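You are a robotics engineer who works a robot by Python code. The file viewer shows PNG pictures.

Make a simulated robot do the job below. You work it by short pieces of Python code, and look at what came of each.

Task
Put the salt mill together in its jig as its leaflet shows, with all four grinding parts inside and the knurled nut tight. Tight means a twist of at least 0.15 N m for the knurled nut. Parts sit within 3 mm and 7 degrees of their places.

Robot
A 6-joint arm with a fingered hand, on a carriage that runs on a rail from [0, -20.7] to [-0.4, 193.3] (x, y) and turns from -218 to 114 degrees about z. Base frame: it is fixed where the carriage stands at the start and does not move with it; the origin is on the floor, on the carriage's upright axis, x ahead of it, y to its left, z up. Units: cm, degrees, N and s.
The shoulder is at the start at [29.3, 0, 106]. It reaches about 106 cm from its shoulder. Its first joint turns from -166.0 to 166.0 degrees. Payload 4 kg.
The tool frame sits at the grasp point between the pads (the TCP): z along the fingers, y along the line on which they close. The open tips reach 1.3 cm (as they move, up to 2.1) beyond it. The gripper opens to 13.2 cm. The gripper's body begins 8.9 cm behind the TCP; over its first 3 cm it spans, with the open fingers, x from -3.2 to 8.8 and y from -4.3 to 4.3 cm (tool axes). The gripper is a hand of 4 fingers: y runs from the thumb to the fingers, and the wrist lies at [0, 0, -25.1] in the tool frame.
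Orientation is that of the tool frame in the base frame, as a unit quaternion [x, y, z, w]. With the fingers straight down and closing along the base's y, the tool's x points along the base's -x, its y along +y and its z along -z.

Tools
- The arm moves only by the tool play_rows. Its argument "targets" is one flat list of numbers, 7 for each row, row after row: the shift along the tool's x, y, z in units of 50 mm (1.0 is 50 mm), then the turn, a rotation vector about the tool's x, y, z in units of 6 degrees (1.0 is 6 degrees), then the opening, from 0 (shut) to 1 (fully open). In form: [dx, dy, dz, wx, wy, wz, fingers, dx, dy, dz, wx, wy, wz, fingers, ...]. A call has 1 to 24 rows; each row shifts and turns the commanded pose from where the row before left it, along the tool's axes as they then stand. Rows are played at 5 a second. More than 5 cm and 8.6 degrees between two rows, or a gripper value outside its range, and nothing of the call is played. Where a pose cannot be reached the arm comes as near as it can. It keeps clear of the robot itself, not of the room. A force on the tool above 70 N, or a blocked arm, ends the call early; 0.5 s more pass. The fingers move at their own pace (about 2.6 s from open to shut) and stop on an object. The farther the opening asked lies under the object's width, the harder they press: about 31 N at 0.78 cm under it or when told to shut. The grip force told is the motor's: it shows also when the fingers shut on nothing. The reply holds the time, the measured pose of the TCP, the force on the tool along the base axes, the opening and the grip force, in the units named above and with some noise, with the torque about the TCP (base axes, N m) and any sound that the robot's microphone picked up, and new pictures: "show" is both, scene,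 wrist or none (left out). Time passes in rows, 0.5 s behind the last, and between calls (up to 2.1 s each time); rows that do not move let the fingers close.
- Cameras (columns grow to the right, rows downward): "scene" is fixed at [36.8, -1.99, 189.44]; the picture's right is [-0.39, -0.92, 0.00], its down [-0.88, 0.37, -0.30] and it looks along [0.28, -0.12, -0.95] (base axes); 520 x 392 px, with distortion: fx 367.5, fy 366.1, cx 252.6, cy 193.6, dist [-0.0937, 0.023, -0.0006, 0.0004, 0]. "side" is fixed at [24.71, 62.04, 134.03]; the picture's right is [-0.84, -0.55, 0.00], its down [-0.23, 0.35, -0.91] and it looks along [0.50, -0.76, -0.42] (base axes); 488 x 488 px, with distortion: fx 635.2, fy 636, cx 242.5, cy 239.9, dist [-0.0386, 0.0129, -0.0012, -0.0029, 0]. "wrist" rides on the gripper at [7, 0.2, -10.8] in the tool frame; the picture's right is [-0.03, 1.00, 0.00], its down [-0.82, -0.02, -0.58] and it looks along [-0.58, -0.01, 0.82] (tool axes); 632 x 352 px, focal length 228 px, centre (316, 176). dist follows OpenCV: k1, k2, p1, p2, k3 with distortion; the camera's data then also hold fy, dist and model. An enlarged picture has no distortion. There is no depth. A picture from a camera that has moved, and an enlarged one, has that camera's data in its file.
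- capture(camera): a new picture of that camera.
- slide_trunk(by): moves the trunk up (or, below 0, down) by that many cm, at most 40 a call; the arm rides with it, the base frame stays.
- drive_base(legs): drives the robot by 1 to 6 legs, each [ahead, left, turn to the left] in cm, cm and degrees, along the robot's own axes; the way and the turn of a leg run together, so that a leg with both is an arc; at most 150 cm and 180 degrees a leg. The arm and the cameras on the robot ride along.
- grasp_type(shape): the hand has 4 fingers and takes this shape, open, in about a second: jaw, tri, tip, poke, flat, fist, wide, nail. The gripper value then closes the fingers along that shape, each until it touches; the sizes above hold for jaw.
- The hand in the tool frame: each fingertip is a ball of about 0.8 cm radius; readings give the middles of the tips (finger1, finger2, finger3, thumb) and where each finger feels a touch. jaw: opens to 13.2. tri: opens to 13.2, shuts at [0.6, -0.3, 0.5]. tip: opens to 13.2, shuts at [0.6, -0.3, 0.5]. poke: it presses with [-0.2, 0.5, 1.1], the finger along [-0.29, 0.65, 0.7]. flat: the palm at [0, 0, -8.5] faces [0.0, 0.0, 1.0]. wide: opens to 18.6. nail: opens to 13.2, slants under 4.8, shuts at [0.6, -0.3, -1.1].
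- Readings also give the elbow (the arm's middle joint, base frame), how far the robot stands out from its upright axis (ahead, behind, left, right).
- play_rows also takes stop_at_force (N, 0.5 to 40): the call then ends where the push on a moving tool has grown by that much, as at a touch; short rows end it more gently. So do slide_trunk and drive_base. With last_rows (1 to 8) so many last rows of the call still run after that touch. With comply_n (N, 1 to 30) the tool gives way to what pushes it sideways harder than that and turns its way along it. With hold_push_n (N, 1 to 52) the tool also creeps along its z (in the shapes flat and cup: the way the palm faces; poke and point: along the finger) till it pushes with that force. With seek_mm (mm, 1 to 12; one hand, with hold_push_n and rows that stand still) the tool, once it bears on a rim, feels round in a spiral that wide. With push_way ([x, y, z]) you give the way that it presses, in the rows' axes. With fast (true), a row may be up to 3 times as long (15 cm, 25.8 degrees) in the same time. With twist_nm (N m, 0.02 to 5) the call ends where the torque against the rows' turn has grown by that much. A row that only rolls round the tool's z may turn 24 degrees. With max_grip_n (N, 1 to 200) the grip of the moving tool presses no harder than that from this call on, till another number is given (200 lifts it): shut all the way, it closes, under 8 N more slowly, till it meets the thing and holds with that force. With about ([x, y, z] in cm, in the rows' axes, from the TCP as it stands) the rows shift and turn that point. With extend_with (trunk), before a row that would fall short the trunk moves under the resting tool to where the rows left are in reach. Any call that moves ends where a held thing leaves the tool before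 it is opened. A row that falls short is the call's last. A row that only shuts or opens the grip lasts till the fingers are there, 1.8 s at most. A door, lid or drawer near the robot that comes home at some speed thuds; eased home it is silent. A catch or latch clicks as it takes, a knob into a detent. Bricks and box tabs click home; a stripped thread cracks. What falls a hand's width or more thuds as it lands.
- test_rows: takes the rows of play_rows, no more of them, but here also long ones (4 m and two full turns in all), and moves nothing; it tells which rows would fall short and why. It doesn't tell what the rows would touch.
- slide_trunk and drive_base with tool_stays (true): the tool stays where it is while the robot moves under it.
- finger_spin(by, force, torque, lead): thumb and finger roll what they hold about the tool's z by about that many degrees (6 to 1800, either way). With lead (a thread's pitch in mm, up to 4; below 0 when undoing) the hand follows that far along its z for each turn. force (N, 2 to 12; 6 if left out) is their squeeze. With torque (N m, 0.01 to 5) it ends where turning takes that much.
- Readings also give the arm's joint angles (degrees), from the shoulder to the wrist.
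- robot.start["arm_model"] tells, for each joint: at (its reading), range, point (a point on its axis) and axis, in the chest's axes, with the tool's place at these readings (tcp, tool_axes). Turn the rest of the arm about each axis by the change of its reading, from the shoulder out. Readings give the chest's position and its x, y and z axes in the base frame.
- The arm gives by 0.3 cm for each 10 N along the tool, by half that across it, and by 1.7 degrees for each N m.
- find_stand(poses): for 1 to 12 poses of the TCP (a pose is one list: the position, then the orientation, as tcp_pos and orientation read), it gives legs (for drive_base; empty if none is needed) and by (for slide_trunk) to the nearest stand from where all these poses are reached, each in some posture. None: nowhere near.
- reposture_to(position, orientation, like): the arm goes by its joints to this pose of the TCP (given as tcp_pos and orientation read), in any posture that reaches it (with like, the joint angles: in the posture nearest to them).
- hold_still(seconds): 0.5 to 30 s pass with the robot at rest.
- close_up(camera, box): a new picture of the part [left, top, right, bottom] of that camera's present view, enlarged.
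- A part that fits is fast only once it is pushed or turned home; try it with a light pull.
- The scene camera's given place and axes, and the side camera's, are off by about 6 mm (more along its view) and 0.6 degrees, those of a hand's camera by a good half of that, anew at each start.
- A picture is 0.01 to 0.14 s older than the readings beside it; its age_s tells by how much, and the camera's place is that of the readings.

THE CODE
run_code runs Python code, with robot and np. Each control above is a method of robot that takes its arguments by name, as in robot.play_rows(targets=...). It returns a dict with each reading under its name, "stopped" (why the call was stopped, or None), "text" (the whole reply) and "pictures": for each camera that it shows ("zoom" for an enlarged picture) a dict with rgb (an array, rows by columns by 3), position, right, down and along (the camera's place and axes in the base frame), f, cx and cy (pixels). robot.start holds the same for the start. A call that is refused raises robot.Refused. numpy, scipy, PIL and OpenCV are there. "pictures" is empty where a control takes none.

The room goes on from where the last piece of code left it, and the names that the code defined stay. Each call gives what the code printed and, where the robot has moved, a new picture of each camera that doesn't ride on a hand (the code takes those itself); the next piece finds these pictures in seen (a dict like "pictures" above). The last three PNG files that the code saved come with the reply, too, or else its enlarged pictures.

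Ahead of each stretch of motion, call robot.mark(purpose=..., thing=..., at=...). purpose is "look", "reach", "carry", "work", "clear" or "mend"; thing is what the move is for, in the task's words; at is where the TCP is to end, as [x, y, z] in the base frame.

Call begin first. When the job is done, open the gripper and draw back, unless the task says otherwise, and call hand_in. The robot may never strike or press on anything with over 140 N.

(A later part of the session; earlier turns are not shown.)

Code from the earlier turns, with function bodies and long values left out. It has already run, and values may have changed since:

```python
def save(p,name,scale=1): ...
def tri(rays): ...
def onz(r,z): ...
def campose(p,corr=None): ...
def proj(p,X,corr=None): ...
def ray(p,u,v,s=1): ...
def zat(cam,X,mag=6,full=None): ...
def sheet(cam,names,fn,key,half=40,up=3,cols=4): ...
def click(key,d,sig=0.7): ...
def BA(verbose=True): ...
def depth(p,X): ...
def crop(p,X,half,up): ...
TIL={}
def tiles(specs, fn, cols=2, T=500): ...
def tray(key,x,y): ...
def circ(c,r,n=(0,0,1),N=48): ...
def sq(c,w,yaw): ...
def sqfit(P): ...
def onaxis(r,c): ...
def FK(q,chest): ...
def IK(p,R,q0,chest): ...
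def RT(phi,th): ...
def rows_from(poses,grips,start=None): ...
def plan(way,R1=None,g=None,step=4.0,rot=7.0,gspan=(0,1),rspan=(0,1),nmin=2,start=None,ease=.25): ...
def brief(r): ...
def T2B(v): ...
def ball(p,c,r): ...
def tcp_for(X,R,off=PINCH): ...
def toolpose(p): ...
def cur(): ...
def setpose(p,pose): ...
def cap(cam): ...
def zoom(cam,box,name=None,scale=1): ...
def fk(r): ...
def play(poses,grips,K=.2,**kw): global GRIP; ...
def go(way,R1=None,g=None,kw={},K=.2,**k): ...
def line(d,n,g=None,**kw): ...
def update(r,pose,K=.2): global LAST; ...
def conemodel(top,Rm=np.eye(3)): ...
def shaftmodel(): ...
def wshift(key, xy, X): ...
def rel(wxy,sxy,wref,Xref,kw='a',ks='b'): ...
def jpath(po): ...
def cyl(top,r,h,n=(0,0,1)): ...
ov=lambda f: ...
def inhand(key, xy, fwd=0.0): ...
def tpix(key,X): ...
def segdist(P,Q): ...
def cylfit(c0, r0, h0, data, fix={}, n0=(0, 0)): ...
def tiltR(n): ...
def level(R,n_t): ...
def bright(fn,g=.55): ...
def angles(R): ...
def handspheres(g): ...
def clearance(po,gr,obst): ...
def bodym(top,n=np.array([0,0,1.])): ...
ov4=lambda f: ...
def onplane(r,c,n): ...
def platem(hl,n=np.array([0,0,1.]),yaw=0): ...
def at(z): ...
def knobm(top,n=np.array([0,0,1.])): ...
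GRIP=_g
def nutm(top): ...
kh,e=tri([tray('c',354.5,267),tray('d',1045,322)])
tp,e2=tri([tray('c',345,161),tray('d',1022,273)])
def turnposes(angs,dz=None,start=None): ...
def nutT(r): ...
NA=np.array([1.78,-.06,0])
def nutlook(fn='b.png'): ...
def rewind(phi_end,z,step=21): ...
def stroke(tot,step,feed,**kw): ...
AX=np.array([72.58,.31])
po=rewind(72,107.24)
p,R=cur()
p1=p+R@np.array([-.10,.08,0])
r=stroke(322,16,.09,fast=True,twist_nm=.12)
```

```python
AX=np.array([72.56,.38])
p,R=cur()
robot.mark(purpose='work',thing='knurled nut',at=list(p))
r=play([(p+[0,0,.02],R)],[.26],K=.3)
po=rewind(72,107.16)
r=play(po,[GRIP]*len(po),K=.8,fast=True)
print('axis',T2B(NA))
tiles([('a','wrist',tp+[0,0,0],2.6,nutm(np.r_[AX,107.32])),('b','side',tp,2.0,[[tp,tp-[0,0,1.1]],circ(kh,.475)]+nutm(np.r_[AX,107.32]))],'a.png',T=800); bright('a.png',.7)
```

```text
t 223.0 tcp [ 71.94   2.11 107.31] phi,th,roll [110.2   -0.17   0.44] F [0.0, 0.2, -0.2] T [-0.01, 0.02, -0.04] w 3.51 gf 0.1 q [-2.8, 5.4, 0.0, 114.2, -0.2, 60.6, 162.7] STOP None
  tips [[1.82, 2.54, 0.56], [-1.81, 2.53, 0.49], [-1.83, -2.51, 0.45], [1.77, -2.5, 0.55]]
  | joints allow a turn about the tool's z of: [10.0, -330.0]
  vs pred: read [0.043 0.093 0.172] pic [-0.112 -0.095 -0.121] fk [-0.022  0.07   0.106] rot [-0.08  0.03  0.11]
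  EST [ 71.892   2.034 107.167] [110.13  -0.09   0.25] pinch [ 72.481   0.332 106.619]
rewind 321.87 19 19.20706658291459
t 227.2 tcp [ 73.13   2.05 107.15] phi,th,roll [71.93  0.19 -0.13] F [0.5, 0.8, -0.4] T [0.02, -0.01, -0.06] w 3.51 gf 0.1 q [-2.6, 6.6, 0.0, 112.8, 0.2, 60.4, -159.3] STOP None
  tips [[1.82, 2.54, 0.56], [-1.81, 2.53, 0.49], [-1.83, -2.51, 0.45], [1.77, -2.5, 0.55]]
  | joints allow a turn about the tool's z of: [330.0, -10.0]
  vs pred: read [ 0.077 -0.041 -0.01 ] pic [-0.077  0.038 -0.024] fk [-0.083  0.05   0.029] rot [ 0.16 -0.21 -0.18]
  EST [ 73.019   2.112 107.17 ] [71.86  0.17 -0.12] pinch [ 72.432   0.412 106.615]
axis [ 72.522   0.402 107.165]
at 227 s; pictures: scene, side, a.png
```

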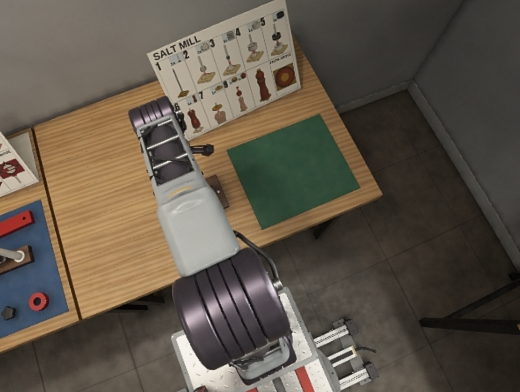

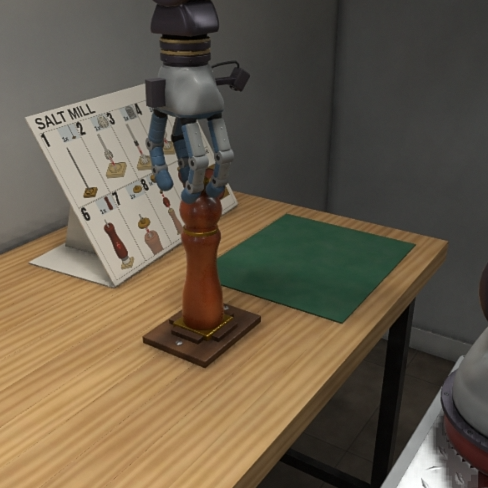

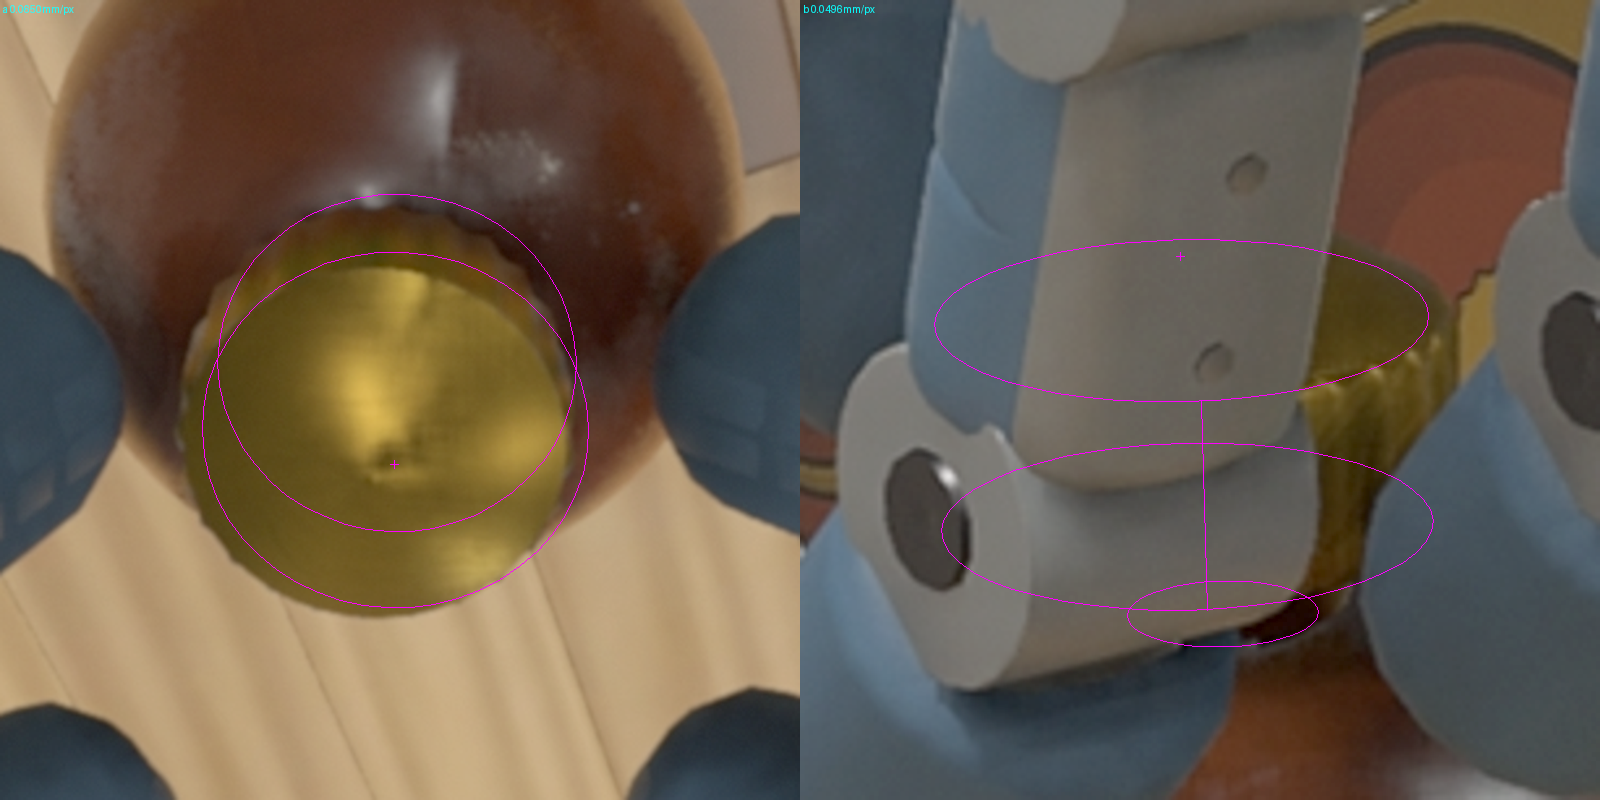

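```python
p,R=cur(); p1=p+R@np.array([0,-.07,0])
robot.mark(purpose='work',thing='knurled nut',at=list(p1))
r=play([(p1,R)]*5,[.23]+[0]*4,K=.6,max_grip_n=12)
print('axis',T2B(NA))
assert r['grasp_force']>7
r=stroke(322,16,.08,fast=True,twist_nm=.11)
print('axis',T2B(NA),'twist',nutT(r))
nutlook()
```

```text
t 229.2 tcp [ 73.09   2.09 107.2 ] phi,th,roll [71.61  0.19 -0.13] F [0.4, 1.4, 1.3] T [-0.03, 0.01, 0.05] w 1.62 gf 0.2 q [-2.6, 6.8, 0.0, 112.6, 0.2, 60.4, -159.2] STOP None
  tips [[1.79, 2.08, 0.48], [-1.89, 0.69, 0.66], [-1.8, -0.65, 0.57], [1.75, -2.26, 0.53]]
  | mean force: [-0.01, -0.3, 0.04]
  | joints allow a turn about the tool's z of: [330.0, -10.0]
  vs pred: read [ 0.004 -0.     0.03 ] pic [-0.069 -0.12   0.018] fk [ 0.019  0.058 -0.002] rot [ 0.03 -0.02 -0.19]
  EST [ 73.088   2.103 107.175] [71.74  0.2  -0.12] pinch [ 72.498   0.404 106.619]
axis [ 72.588   0.394 107.169]
Traceback (most recent call last):
  File "code92", line 6, in <module>
    assert r['grasp_force']>7
           ^^^^^^^^^^^^^^^^^^
AssertionError
at 229 s; pictures: scene, side
```

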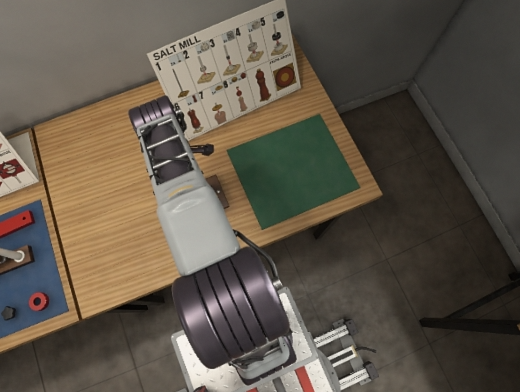

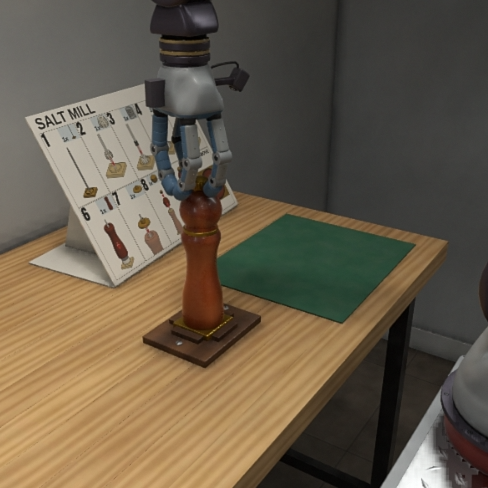

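```python
tiles([('a','wrist',tp+[0,0,0],3.2),('b','side',tp,3.0)],'a.png',T=800); bright('a.png',.7)
```

```text
at 229 s; pictures: a.png
```

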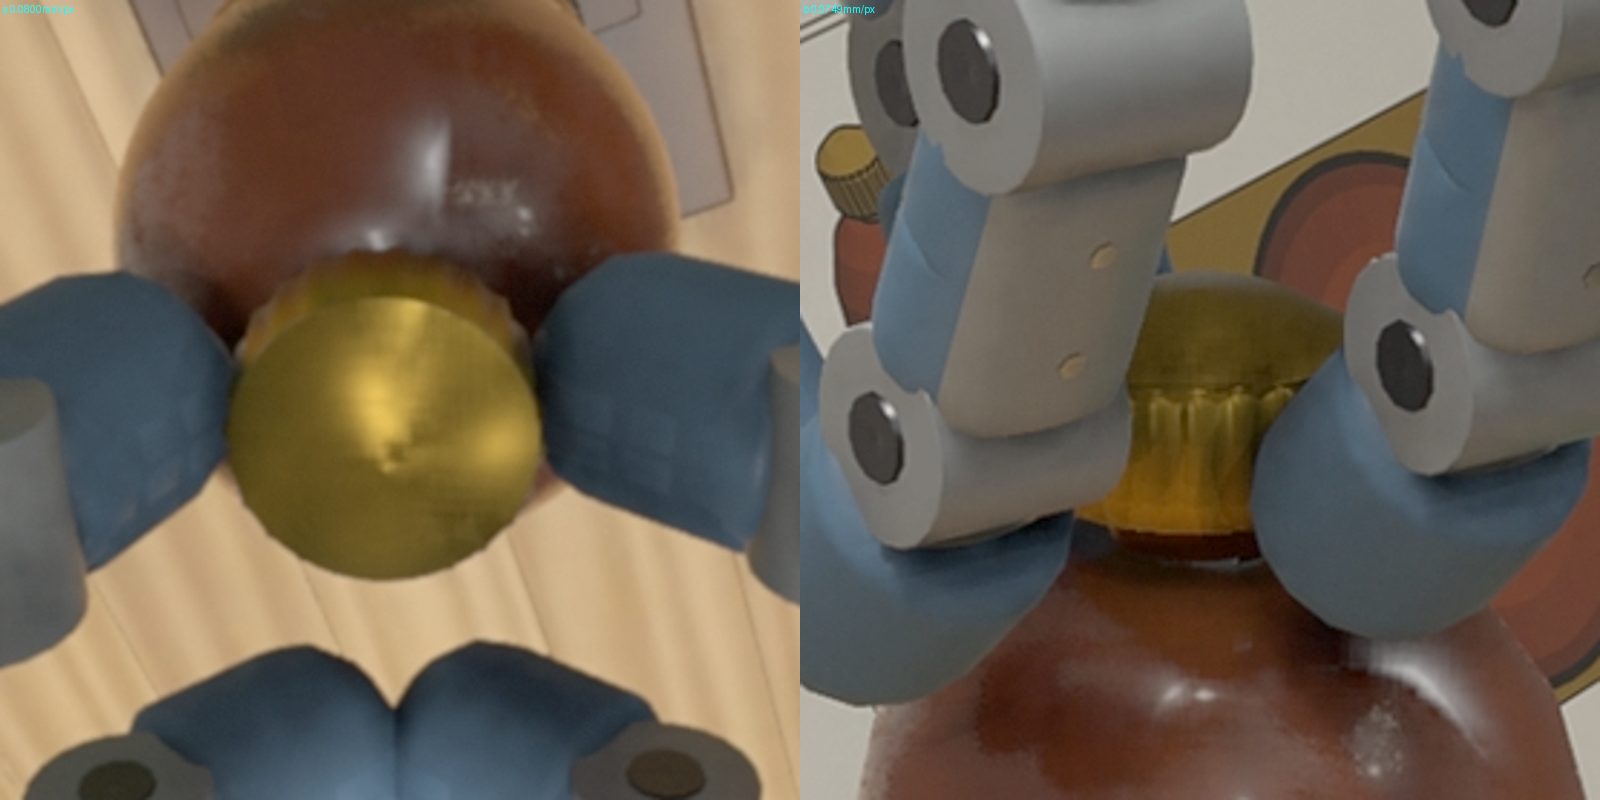

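```python
p,R=cur()
r=play([(p,R)]*3,[0]*3,K=.2)
assert r['grasp_force']>7
r=stroke(322,16,.08,fast=True,twist_nm=.11)
print('axis',T2B(NA),'twist',nutT(r))
nutlook()
```

```text
t 230.1 tcp [ 73.09   2.08 107.17] phi,th,roll [71.61  0.19 -0.13] F [-0.2, -0.3, -0.2] T [0.0, 0.0, 0.03] w 1.44 gf 11.9 q [-2.5, 6.8, 0.0, 112.7, 0.2, 60.4, -159.3] STOP None
  tips [[1.86, 1.77, 0.36], [-1.78, 0.52, 0.5], [-1.78, -0.5, 0.46], [1.82, -1.81, 0.41]]
  | mean force: [0.08, -0.03, -0.02]
  | touch: [[1.87, 1.2, 0.37], -, -, [1.9, -1.3, 0.42]]
  | joints allow a turn about the tool's z of: [330.0, -10.0]
  vs pred: read [ 0.002 -0.023 -0.005] pic [-0.076 -0.138 -0.015] fk [-0.05  -0.034 -0.068] rot [ 0.01  0.05 -0.07]
  EST [ 73.08    2.094 107.166] [71.72  0.2  -0.11] pinch [ 72.489   0.396 106.61 ]
stroke 24 14.821634062140404
t 235.3 tcp [ 71.91   1.92 107.27] phi,th,roll [109.79   0.19   0.13] F [0.4, -0.3, -1.4] T [0.09, 0.0, 0.04] w 1.46 gf 11.6 q [-2.6, 5.5, 0.0, 114.2, 0.2, 60.5, 162.7] STOP None
  tips [[1.86, 1.77, 0.36], [-1.78, 0.52, 0.5], [-1.78, -0.5, 0.46], [1.83, -1.77, 0.52]]
  | touch: [[1.79, 1.25, 0.38], -, -, [1.88, -1.23, 0.49]]
  | joints allow a turn about the tool's z of: [10.0, -330.0]
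  vs pred: read [-0.012 -0.12   0.175] pic [ 0.068 -0.007  0.079] fk [-0.     0.053  0.075] rot [-0.08  0.24  0.06]
  EST [ 71.926   2.042 107.175] [109.77   0.2    0.09] pinch [ 72.505   0.34  106.619]
axis [ 72.585   0.387 107.169] twist 0.035356293720993026
at 235 s; pictures: scene, side, b.png
```

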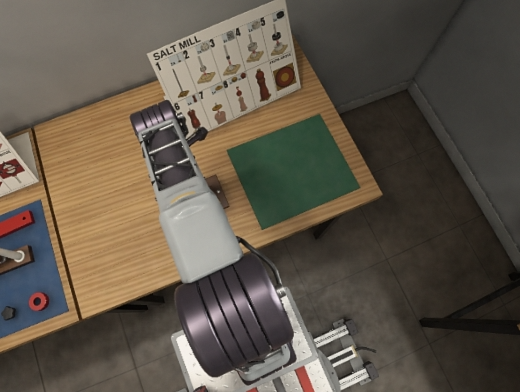

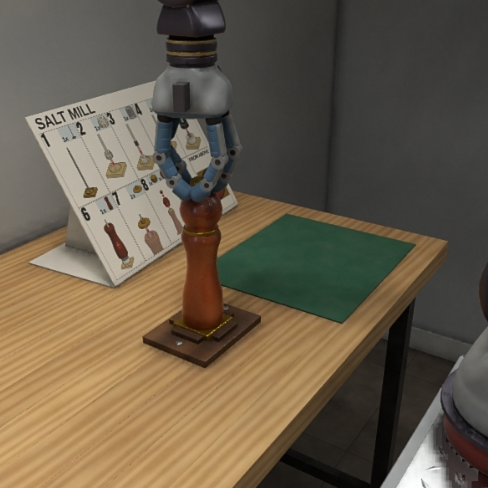

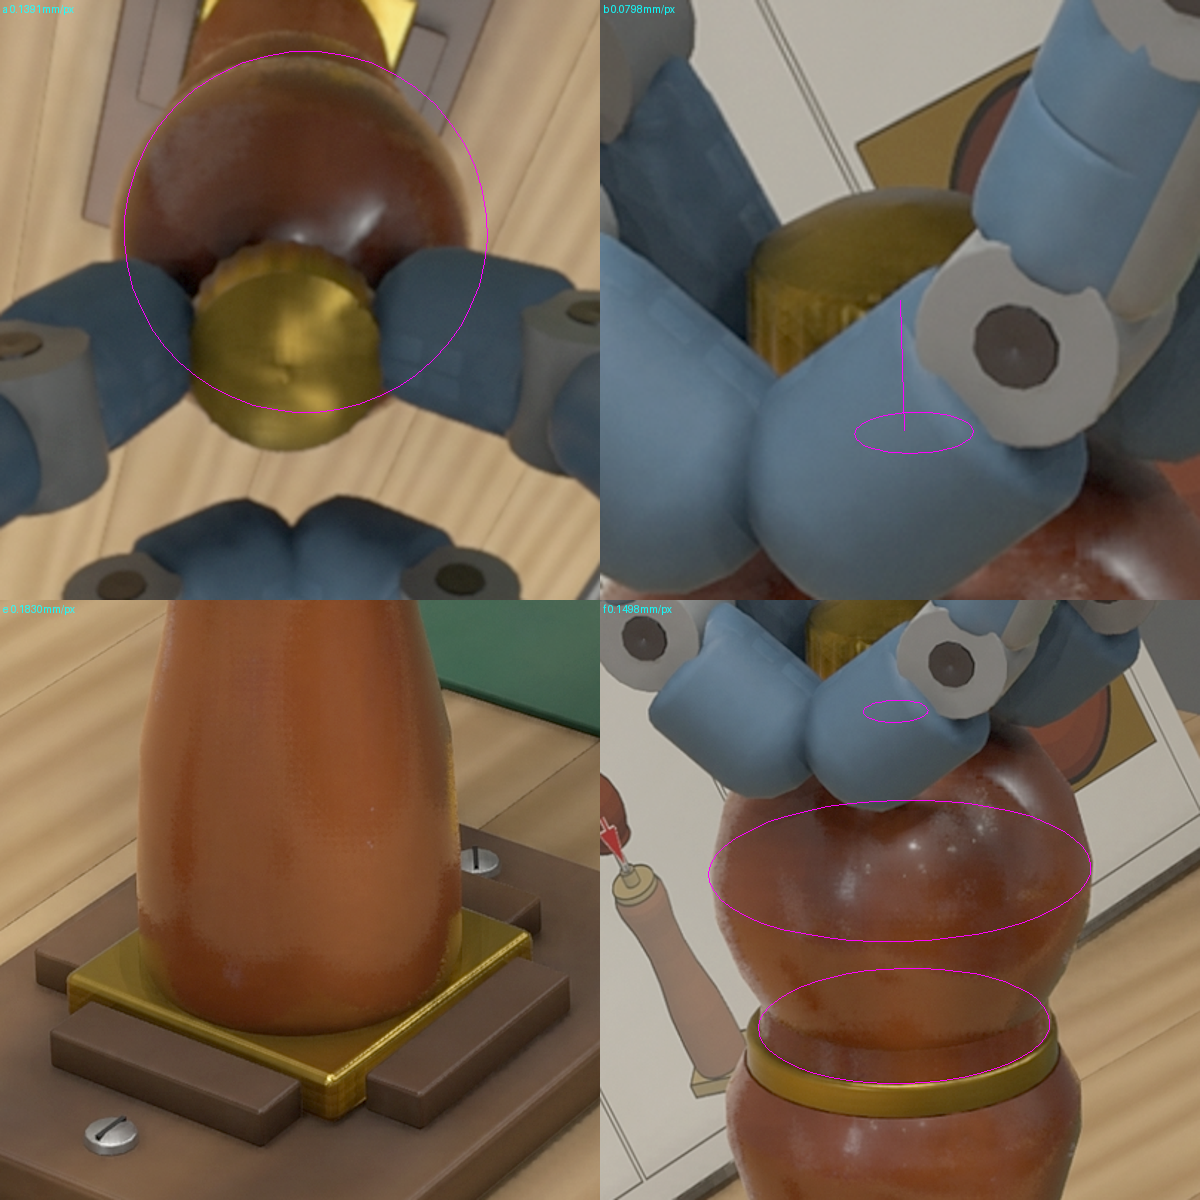

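```python
AX=np.array([72.59,.38])
p,R=cur()
robot.mark(purpose='work',thing='knurled nut',at=list(p))
r=play([(p+[0,0,.0],R)],[.26],K=.3)
po=rewind(72,107.12)
r=play(po,[GRIP]*len(po),K=.8,fast=True)
print('axis',T2B(NA))
tiles([('a','wrist',tp+[0,0,0],2.6,nutm(np.r_[AX,107.32])),('b','side',tp,2.0,[[tp,tp-[0,0,1.1]],circ(kh,.475)]+nutm(np.r_[AX,107.32]))],'a.png',T=800); bright('a.png',.7)
```

```text
t 237.0 tcp [ 71.86   2.08 107.37] phi,th,roll [109.95  -0.04   0.25] F [-0.2, -0.3, 0.8] T [0.02, -0.03, -0.02] w 3.6 gf 0.0 q [-2.7, 5.4, 0.0, 114.1, 0.0, 60.7, 162.8] STOP None
  tips [[1.71, 2.53, 0.54], [-1.8, 2.45, 0.5], [-1.84, -2.35, 0.47], [1.79, -2.61, 0.49]]
  | mean force: [0.42, 0.15, -1.2]
  | joints allow a turn about the tool's z of: [10.0, -330.0]
  vs pred: read [-0.066  0.038  0.195] pic [ 0.001 -0.13   0.056] fk [-0.035  0.048  0.14 ] rot [-0.2   0.05  0.12]
  EST [ 71.915   2.049 107.218] [109.8    0.15   0.12] pinch [ 72.495   0.347 106.664]
rewind 322.2 19 19.226758793969864
t 241.1 tcp [ 73.23   1.96 107.11] phi,th,roll [72.02  0.09 -0.07] F [-0.4, -0.5, -0.4] T [0.01, -0.01, -0.01] w 3.59 gf 0.0 q [-2.6, 6.9, 0.0, 112.6, 0.1, 60.4, -159.6] STOP None
  tips [[1.71, 2.53, 0.54], [-1.8, 2.45, 0.5], [-1.79, -2.5, 0.48], [1.81, -2.55, 0.45]]
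  | joints allow a turn about the tool's z of: [330.0, -10.0]
  vs pred: read [ 0.147 -0.131 -0.01 ] pic [-0.206 -0.135 -0.089] fk [ 0.027  0.019 -0.028] rot [ 0.07 -0.09  0.1 ]
  EST [ 73.105   2.061 107.095] [72.08  0.08 -0.05] pinch [ 72.523   0.358 106.542]
axis [ 72.614   0.349 107.093]
at 241 s; pictures: scene, side, a.png
```

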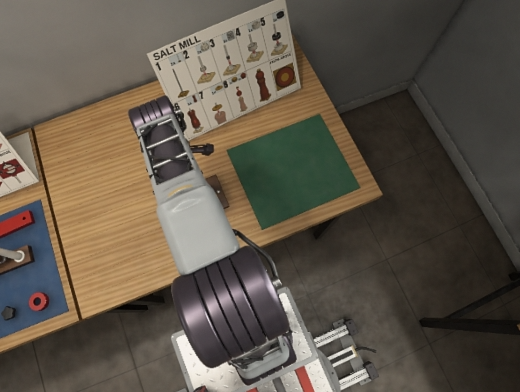

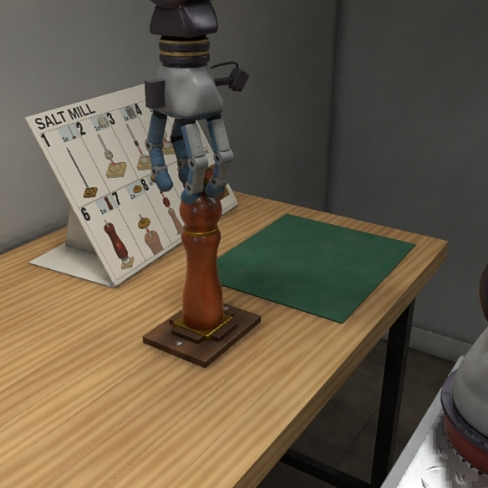

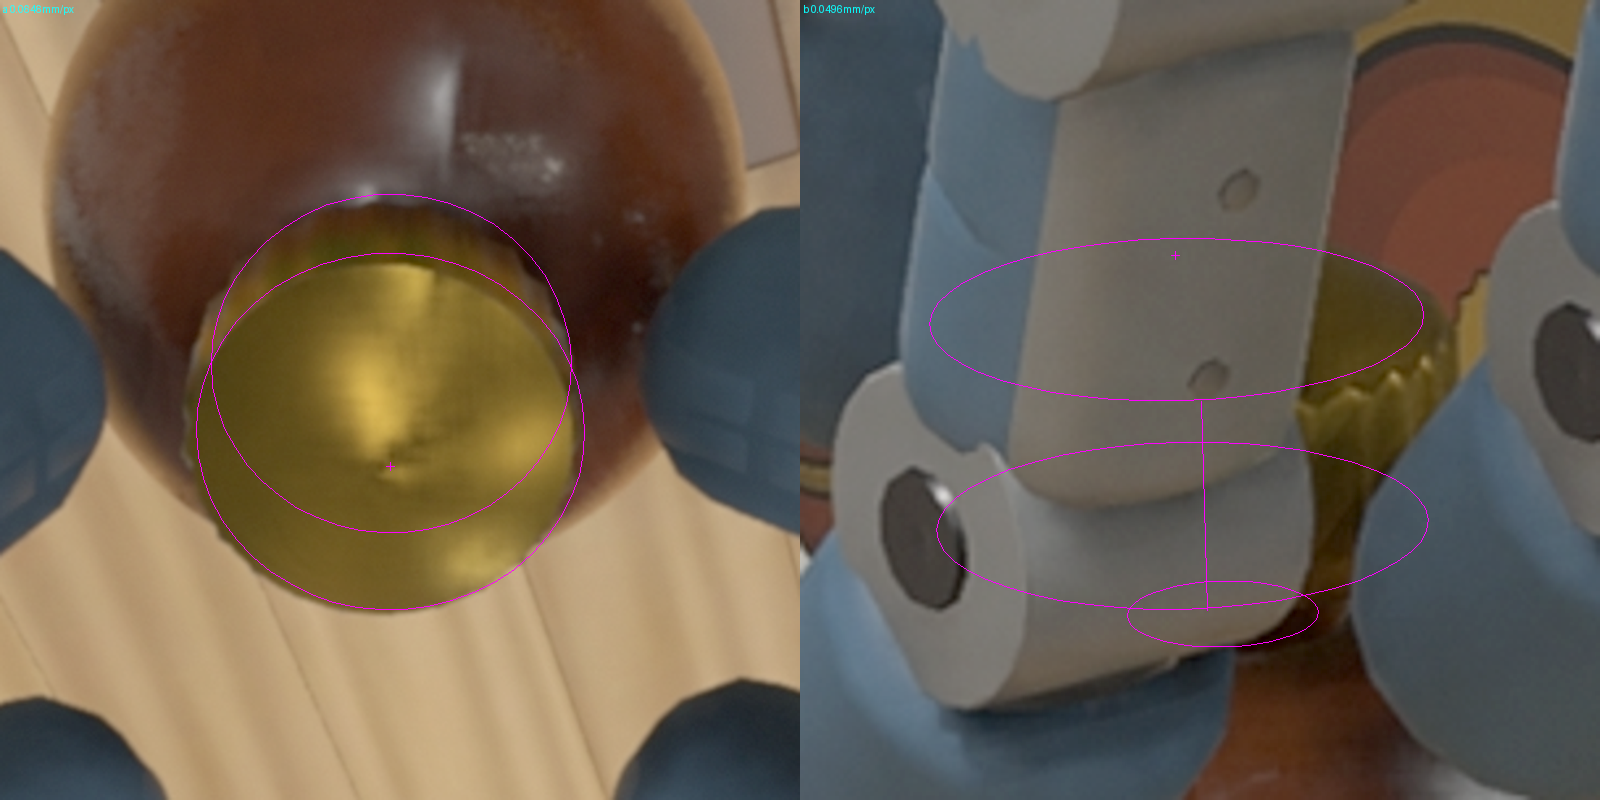

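```python
p,R=cur(); p1=p+R@np.array([0,.02,-.03])
robot.mark(purpose='work',thing='knurled nut',at=list(p1))
r=play([(p1,R)]*7,[.23]+[0]*6,K=.6,max_grip_n=20)
print('axis',T2B(NA),'twist',nutT(r))
assert r['grasp_force']>12
r=stroke(140,7.5,.05,twist_nm=.2)
print('axis',T2B(NA),'twist',nutT(r))
nutlook()
```

```text
t 243.0 tcp [ 73.23   1.94 107.11] phi,th,roll [71.93  0.07  0.09] F [-0.3, -1.1, -0.6] T [0.02, 0.02, -0.04] w 2.12 gf 19.5 q [-2.6, 6.9, 0.0, 112.6, 0.1, 60.4, -159.4] STOP None
  tips [[1.74, 1.7, 0.45], [-1.77, 0.48, 0.04], [-1.81, -0.45, -0.05], [1.72, -1.69, 0.4]]
  | mean force: [-1.0, -0.34, -0.04]
  | touch: [[1.87, 1.16, 0.35], -, -, [1.83, -1.21, 0.34]]
  | joints allow a turn about the tool's z of: [330.0, -10.0]
  vs pred: read [ 0.144 -0.127 -0.015] pic [-0.213 -0.126 -0.094] fk [ 0.024  0.043 -0.033] rot [ 0.02  0.02 -0.15]
  EST [ 73.1     2.055 107.103] [71.99  0.09 -0.03] pinch [ 72.516   0.353 106.55 ]
axis [ 72.607   0.343 107.101] twist -0.040292752595308165
stroke 22 7.029823493609262
t 247.8 tcp [ 73.28  -1.19 107.15] phi,th,roll [-67.98   0.25   0.03] F [-0.6, 1.3, -0.1] T [-0.03, 0.01, 0.03] w 2.12 gf 19.6 q [1.6, 7.0, 0.0, 112.4, -0.1, 60.4, -23.6] STOP None
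  tips [[1.74, 1.7, 0.45], [-1.77, 0.48, 0.04], [-1.81, -0.45, -0.05], [1.72, -1.69, 0.4]]
  | touch: [[1.83, 1.27, 0.38], -, -, [1.81, -1.23, 0.39]]
  | joints allow a turn about the tool's z of: [190.0, -150.0]
  vs pred: read [-0.049  0.095  0.066] pic [-0.133 -0.019  0.003] fk [-0.049  0.123  0.053] rot [-0.03 -0.17  0.01]
  EST [ 73.282  -1.206 107.124] [-68.     0.16   0.08] pinch [ 72.637   0.473 106.569]
axis [ 72.559   0.422 107.119] twist 0.029623703529340115
at 248 s; pictures: scene, side, b.png
```

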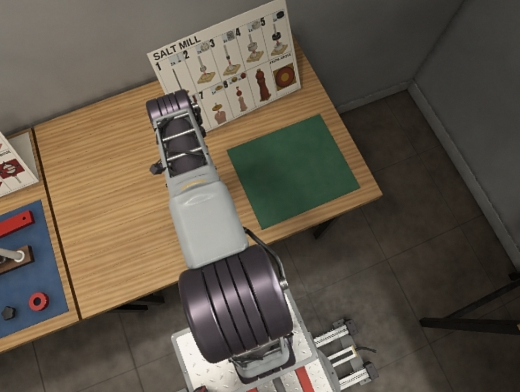

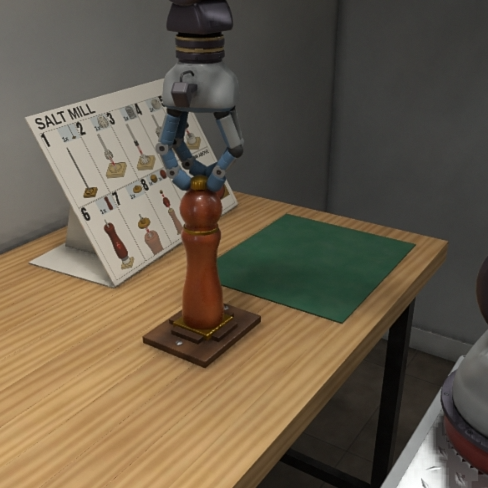

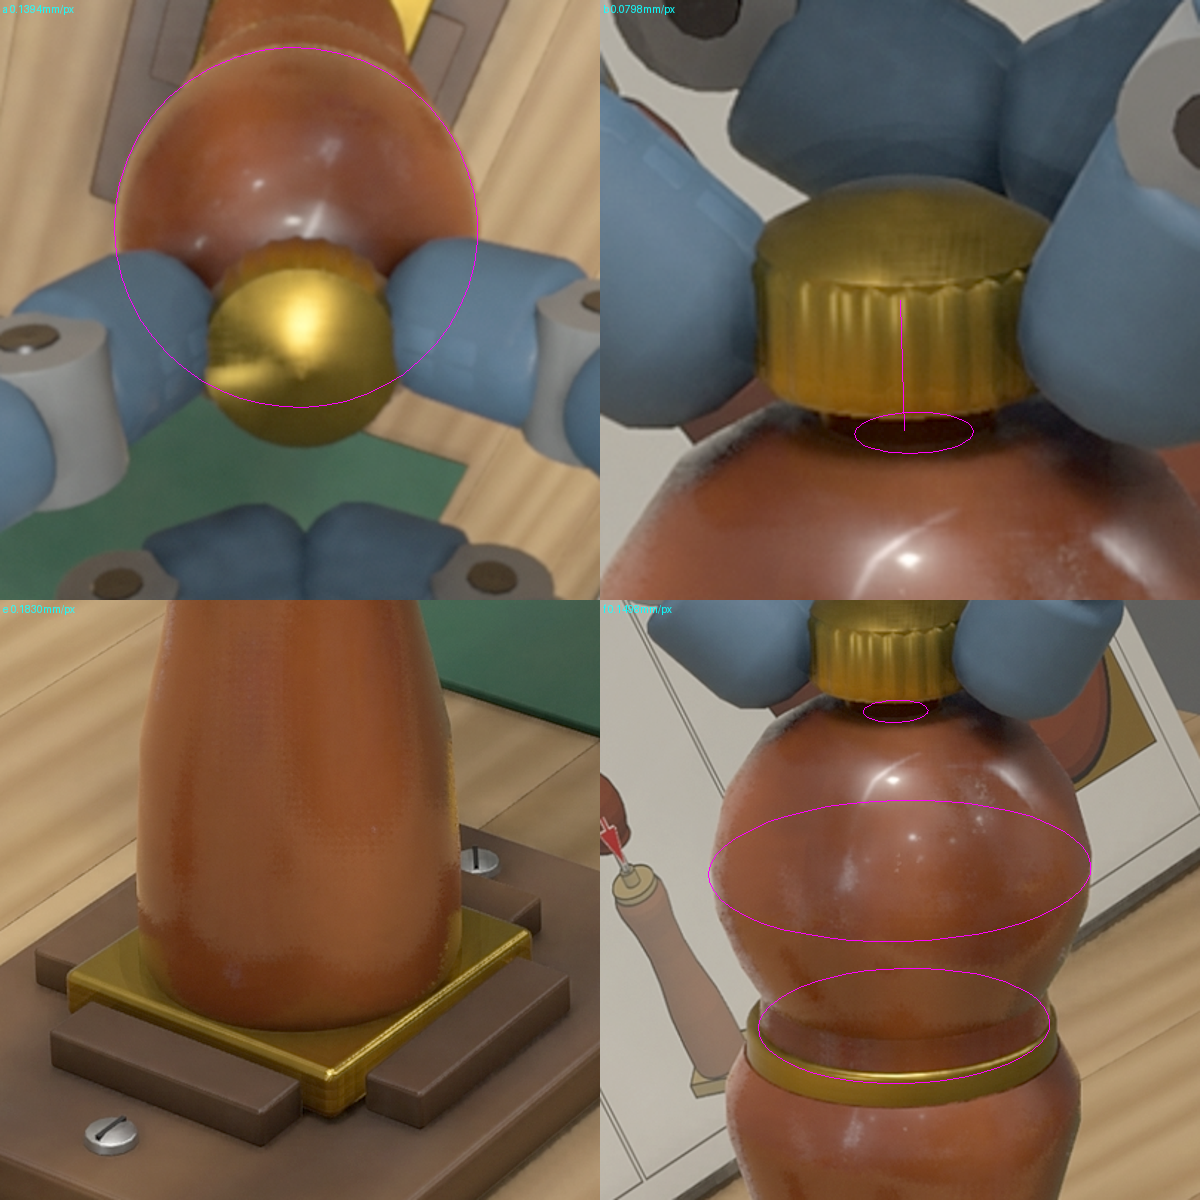

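```python
angs=[2,7]+[7+8*i for i in range(1,21)]+[173,176]
po=turnposes(angs,dz=[-.05*a/176 for a in angs]); sh=np.array([-.1,.12,-.02]); po=[(a+sh*min(1,(i+1)/3)*max(.3,1-i/24),b) for i,(a,b) in enumerate(po)]
robot.mark(purpose='work',thing='knurled nut',at=list(po[-1][0]))
r=play(po,[0]*len(po),K=.8,twist_nm=.18)
print('axis',T2B(NA),'twist',nutT(r))
nutlook()
```

```text
t 252.8 tcp [ 71.74   1.77 107.1 ] phi,th,roll [116.56   0.1    0.06] F [0.9, -0.4, 0.2] T [-0.04, 0.0, 0.18] w 1.91 gf 19.6 q [-2.5, 5.3, 0.0, 114.7, 0.1, 60.2, 155.9] STOP None
  tips [[1.73, 1.47, 0.36], [-1.77, 0.48, 0.04], [-1.79, -0.54, 0.02], [1.72, -1.69, 0.4]]
  | touch: [[1.56, 1.13, 0.42], -, -, [1.63, -1.2, 0.4]]
  | joints allow a turn about the tool's z of: [10.0, -330.0]
  vs pred: read [ 0.045 -0.261  0.032] pic [-0.061 -0.142  0.038] fk [ 0.007 -0.059 -0.041] rot [-0.02  0.02  0.53]
  EST [ 71.702   1.935 107.057] [116.42   0.15   0.11] pinch [ 72.474   0.31  106.503]
axis [ 72.547   0.368 107.053] twist 0.16927669214263907
at 253 s; pictures: scene, side, b.png
```

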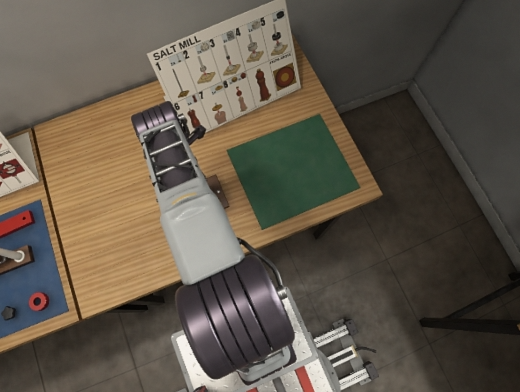

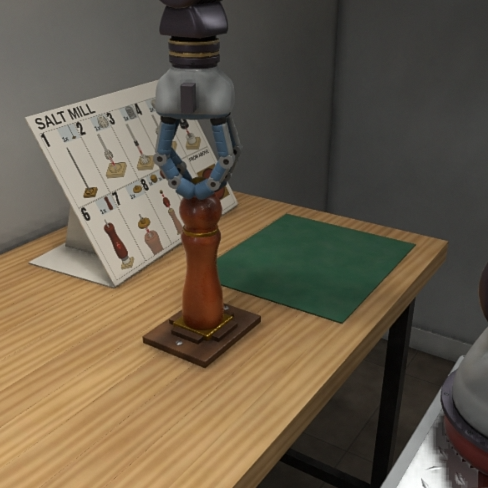

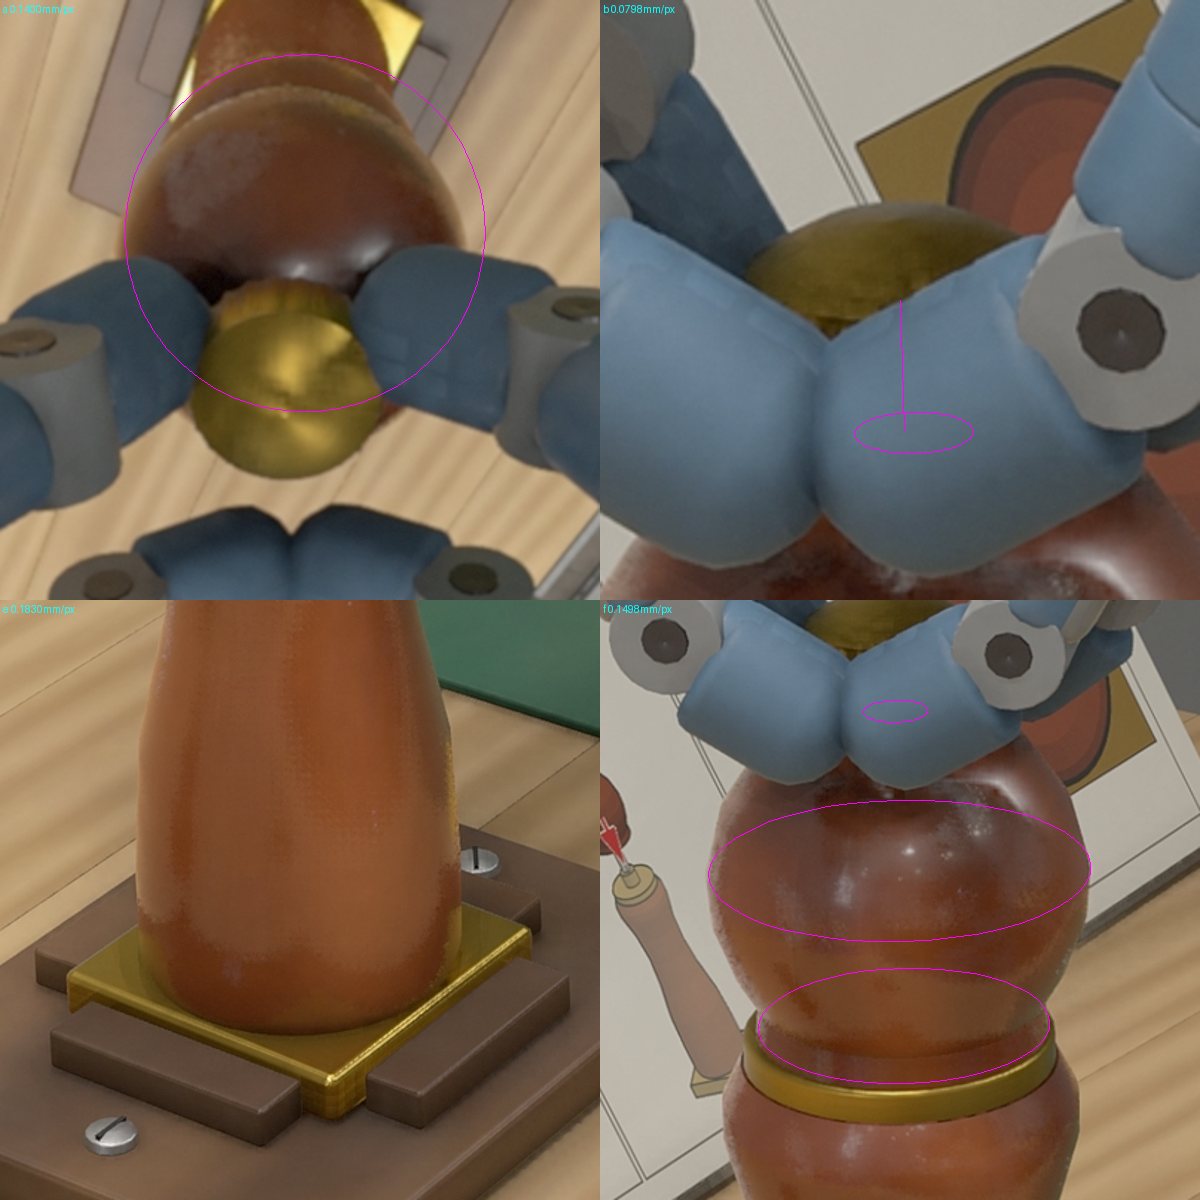

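```python
AX=np.array([72.55,.36])
p,R=cur()
robot.mark(purpose='work',thing='knurled nut',at=list(p))
r=play([(p,R)],[.26],K=.3)
p,R=cur(); phi0=angles(R)[0]; c0=p+R@NA; c1=np.r_[AX,107.07]; po=[]
for k in(.08,.25,.5,.75,.92,1):
    Rk=RT(phi0+72*k,0); po.append((c0+(c1-c0)*k-Rk@NA,Rk))
r=play(po,[GRIP]*len(po),K=.8,fast=True)
print('axis',T2B(NA))
tiles([('a','wrist',tp+[0,0,0],2.6,nutm(np.r_[AX,107.22])),('b','side',tp,2.0,[[tp,tp-[0,0,1.1]],circ(kh,.475)]+nutm(np.r_[AX,107.22]))],'a.png',T=800); bright('a.png',.7)
```

```text
t 254.2 tcp [ 71.72   1.78 107.1 ] phi,th,roll [116.4    0.04   0.16] F [0.2, -0.7, 0.0] T [-0.01, 0.0, 0.0] w 3.4 gf 0.0 q [-2.5, 5.2, 0.0, 114.7, 0.1, 60.2, 156.1] STOP None
  tips [[1.85, 2.46, 0.57], [-1.8, 2.39, 0.59], [-1.78, -2.33, 0.55], [1.82, -2.57, 0.45]]
  | mean force: [0.53, -0.5, 0.27]
  | joints allow a turn about the tool's z of: [10.0, -330.0]
  vs pred: read [ 0.018 -0.155  0.043] pic [-0.08  -0.038  0.048] fk [-0.012  0.037  0.043] rot [-0.03 -0.04 -0.08]
  EST [ 71.698   1.929 107.071] [116.4    0.14   0.1 ] pinch [ 72.47    0.304 106.516]
t 255.8 tcp [ 70.7   -0.11 107.06] phi,th,roll [-171.74   -0.33    0.14] F [0.0, -0.2, -0.4] T [0.04, 0.0, 0.04] w 3.43 gf 0.1 q [0.0, 3.7, 0.0, 116.6, -0.1, 59.4, 81.7] STOP None
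  tips [[1.85, 2.46, 0.57], [-1.8, 2.39, 0.59], [-1.9, -2.45, 0.47], [1.8, -2.5, 0.6]]
  | joints allow a turn about the tool's z of: [90.0, -250.0]
  vs pred: read [-0.098 -0.151 -0.01 ] pic [-0.153 -0.105 -0.02 ] fk [-0.091  0.017 -0.019] rot [-0.09 -0.32 -0.09]
  EST [ 70.718   0.009 107.056] [-171.67   -0.24    0.11] pinch [ 72.505   0.239 106.514]
axis [ 72.47    0.326 107.064]
at 256 s; pictures: scene, side, a.png
```

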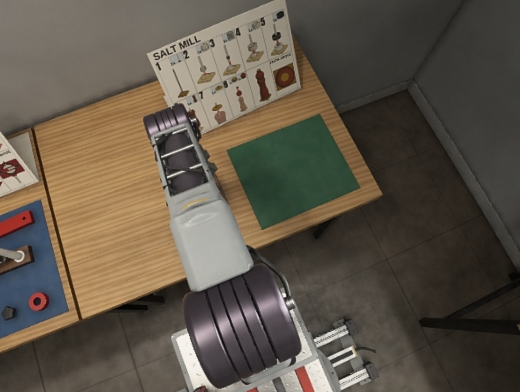

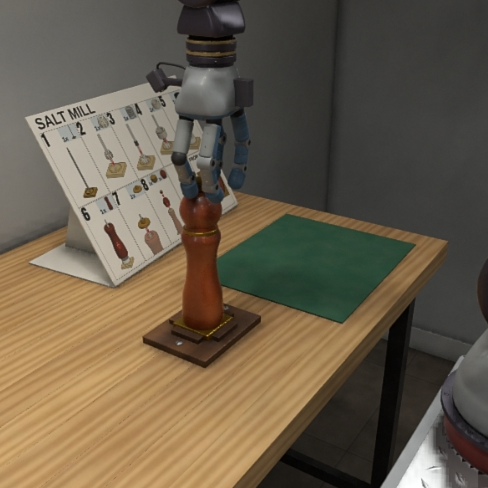

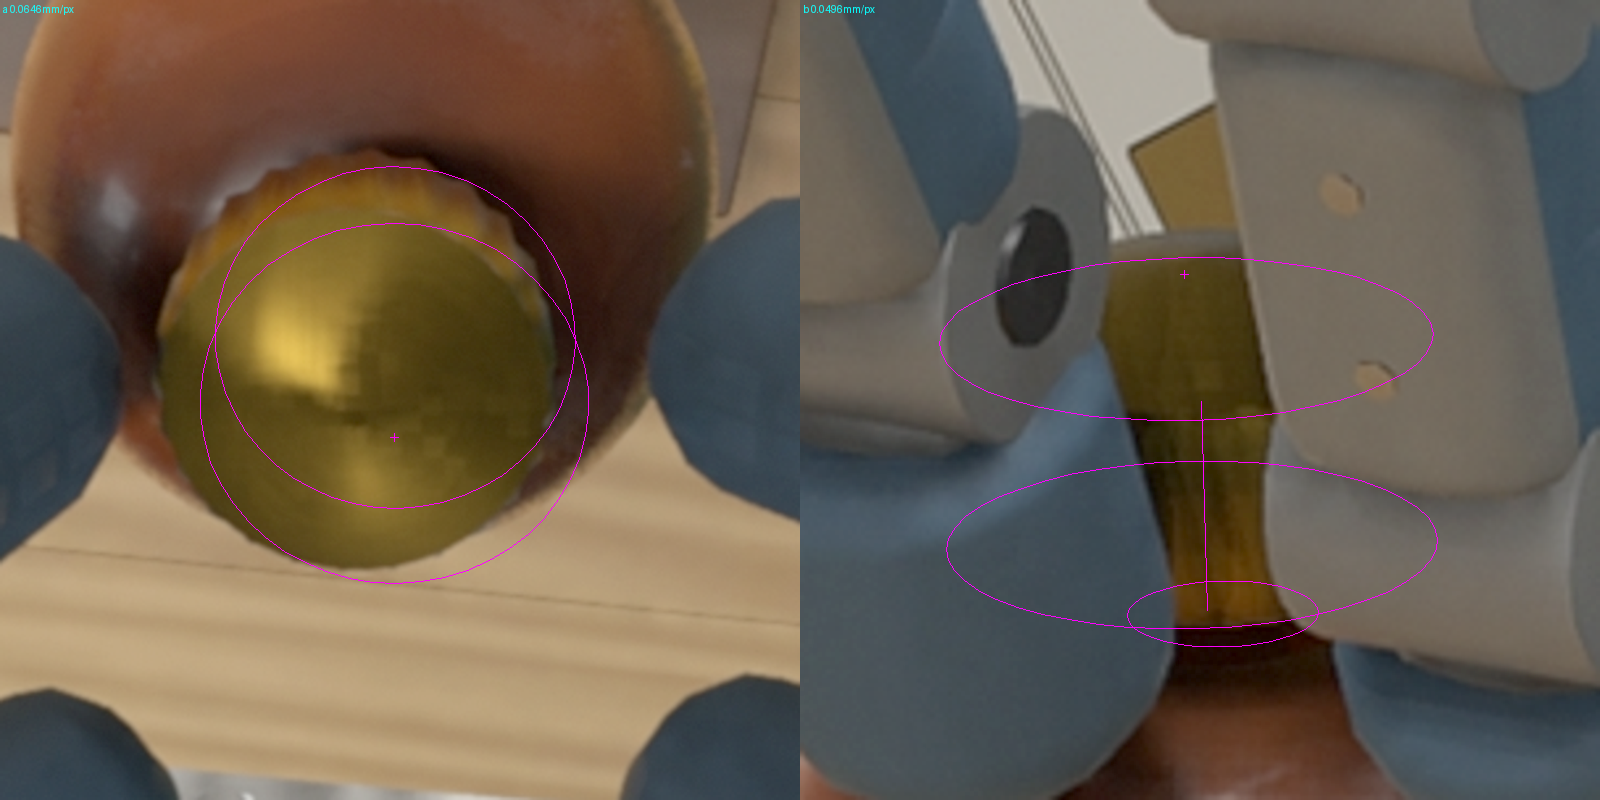

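```python
p,R=cur(); p1=p+R@np.array([.25,-.17,0])
robot.mark(purpose='work',thing='knurled nut',at=list(p1))
r=play([(p+(p1-p)*.7,R)]+[(p1,R)]*7,[.26,.23]+[0]*6,K=.6,max_grip_n=31)
print('axis',T2B(NA),'twist',nutT(r))
assert r['grasp_force']>20
tiles([('a','wrist',tp+[0,0,0],2.6)],'a.png',cols=1,T=700); W0=TIL['a']
angs=[2.0*i for i in range(1,13)]
po=turnposes(angs)
r=play(po,[0]*len(po),K=.8,twist_nm=.23)
print('axis',T2B(NA),'twist',nutT(r))
tiles([('a','wrist',tp+[0,0,0],2.6)],'c.png',cols=1,T=700)
nutlook()
```

```text
t 257.9 tcp [ 71.01   0.24 107.12] phi,th,roll [-171.85   -0.33    0.14] F [0.2, -1.6, 1.1] T [0.01, -0.02, 0.01] w 1.65 gf 16.0 q [-0.3, 4.0, 0.0, 116.2, -0.1, 59.5, 82.2] STOP None
  tips [[1.84, 1.87, 0.55], [-1.82, 0.66, 0.66], [-1.86, -0.7, 0.56], [1.86, -2.03, 0.52]]
  | mean force: [0.06, -0.2, -0.08]
  | touch: [[1.91, 1.26, 0.42], -, -, [1.82, -1.36, 0.56]]
  | joints allow a turn about the tool's z of: [90.0, -250.0]
  vs pred: read [0.07  0.027 0.063] pic [ 0.042 -0.062 -0.009] fk [0.013 0.052 0.018] rot [-0.   -0.06 -0.2 ]
  EST [ 70.959   0.232 107.073] [-171.79   -0.28    0.12] pinch [ 72.748   0.459 106.532]
axis [ 72.712   0.546 107.081] twist 0.038677869494842594
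Traceback (most recent call last):
  File "code99", line 6, in <module>
    assert r['grasp_force']>20
           ^^^^^^^^^^^^^^^^^^^
AssertionError
at 258 s; pictures: scene, side
```

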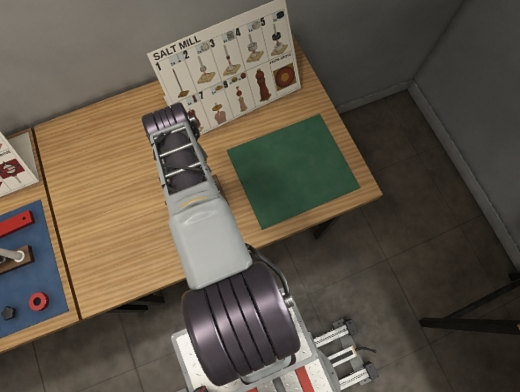

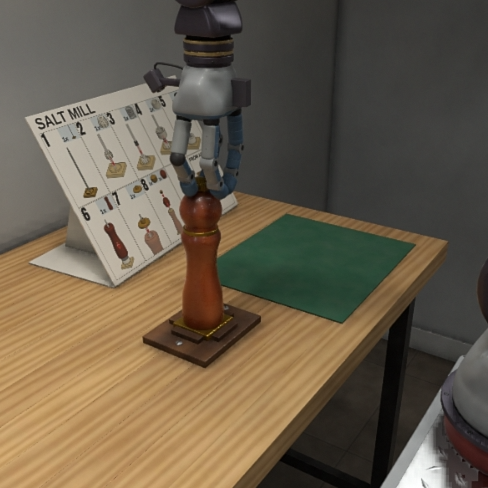

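```python
robot.mark(purpose='work',thing='knurled nut',at=[70.96,0.23,107.07])
p,R=cur(); r=play([(p,R)]*3,[0]*3,K=.2)
print(r['text'])
print(nutT(r))
```

```text
t 258.6 tcp [ 70.95   0.21 107.09] phi,th,roll [-171.86   -0.22    0.13] F [1.4, -0.9, 0.4] T [-0.02, 0.04, -0.02] w 1.43 gf 31.1 q [-0.3, 4.1, 0.0, 116.2, -0.1, 59.5, 82.2] STOP None
  tips [[1.84, 1.7, 0.45], [-1.85, 0.35, 0.5], [-1.81, -0.51, 0.36], [1.89, -1.65, 0.37]]
  | mean force: [0.83, -0.16, -0.16]
  | touch: [[1.76, 1.22, 0.39], -, -, [1.82, -1.29, 0.35]]
  | joints allow a turn about the tool's z of: [90.0, -250.0]
  vs pred: read [-0.009 -0.022  0.017] pic [-0.02  -0.092 -0.097] fk [ 0.007  0.043 -0.08 ] rot [-0.02  0.06 -0.08]
  EST [ 70.959   0.234 107.061] [-171.81   -0.27    0.12] pinch [ 72.748   0.46  106.52 ]
time: 258.6
tcp_pos: [70.95, 0.21, 107.09]
orientation: [0.998, 0.071, 0.002, 0.001]
contact_force: [1.4, -0.9, 0.4]
mean force: [0.83, -0.16, -0.16]
torque: [-0.02, 0.04, -0.02]
width: 1.43
grasp_force: 31.1
shape: tip
fingertips: [[1.84, 1.7, 0.45], [-1.85, 0.35, 0.5], [-1.81, -0.51, 0.36], [1.89, -1.65, 0.37]]
touch: [[1.76, 1.22, 0.39], -, -, [1.82, -1.29, 0.35]]
joint angles: [-0.3, 4.1, 0.0, 116.2, -0.1, 59.5, 82.2]
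elbow: [36.28, 0.38, 147.52]
joints allow a turn about the tool's z of: [90.0, -250.0]
trunk travel left (down, up): [-37.2, 25.6]
robot x, y, heading: [-0.09, -0.29, -0.0]
stands out: [80.5, 30.0, 216.3, 43.7]
chest position: [29.36, 0.09, 105.64]
chest axes: [[1.0, 0.0, -0.0001], [0.0, 1.0, 0.0], [0.0001, 0.0, 1.0]]
0.0001622053321156773
at 259 s; pictures: scene, side
```

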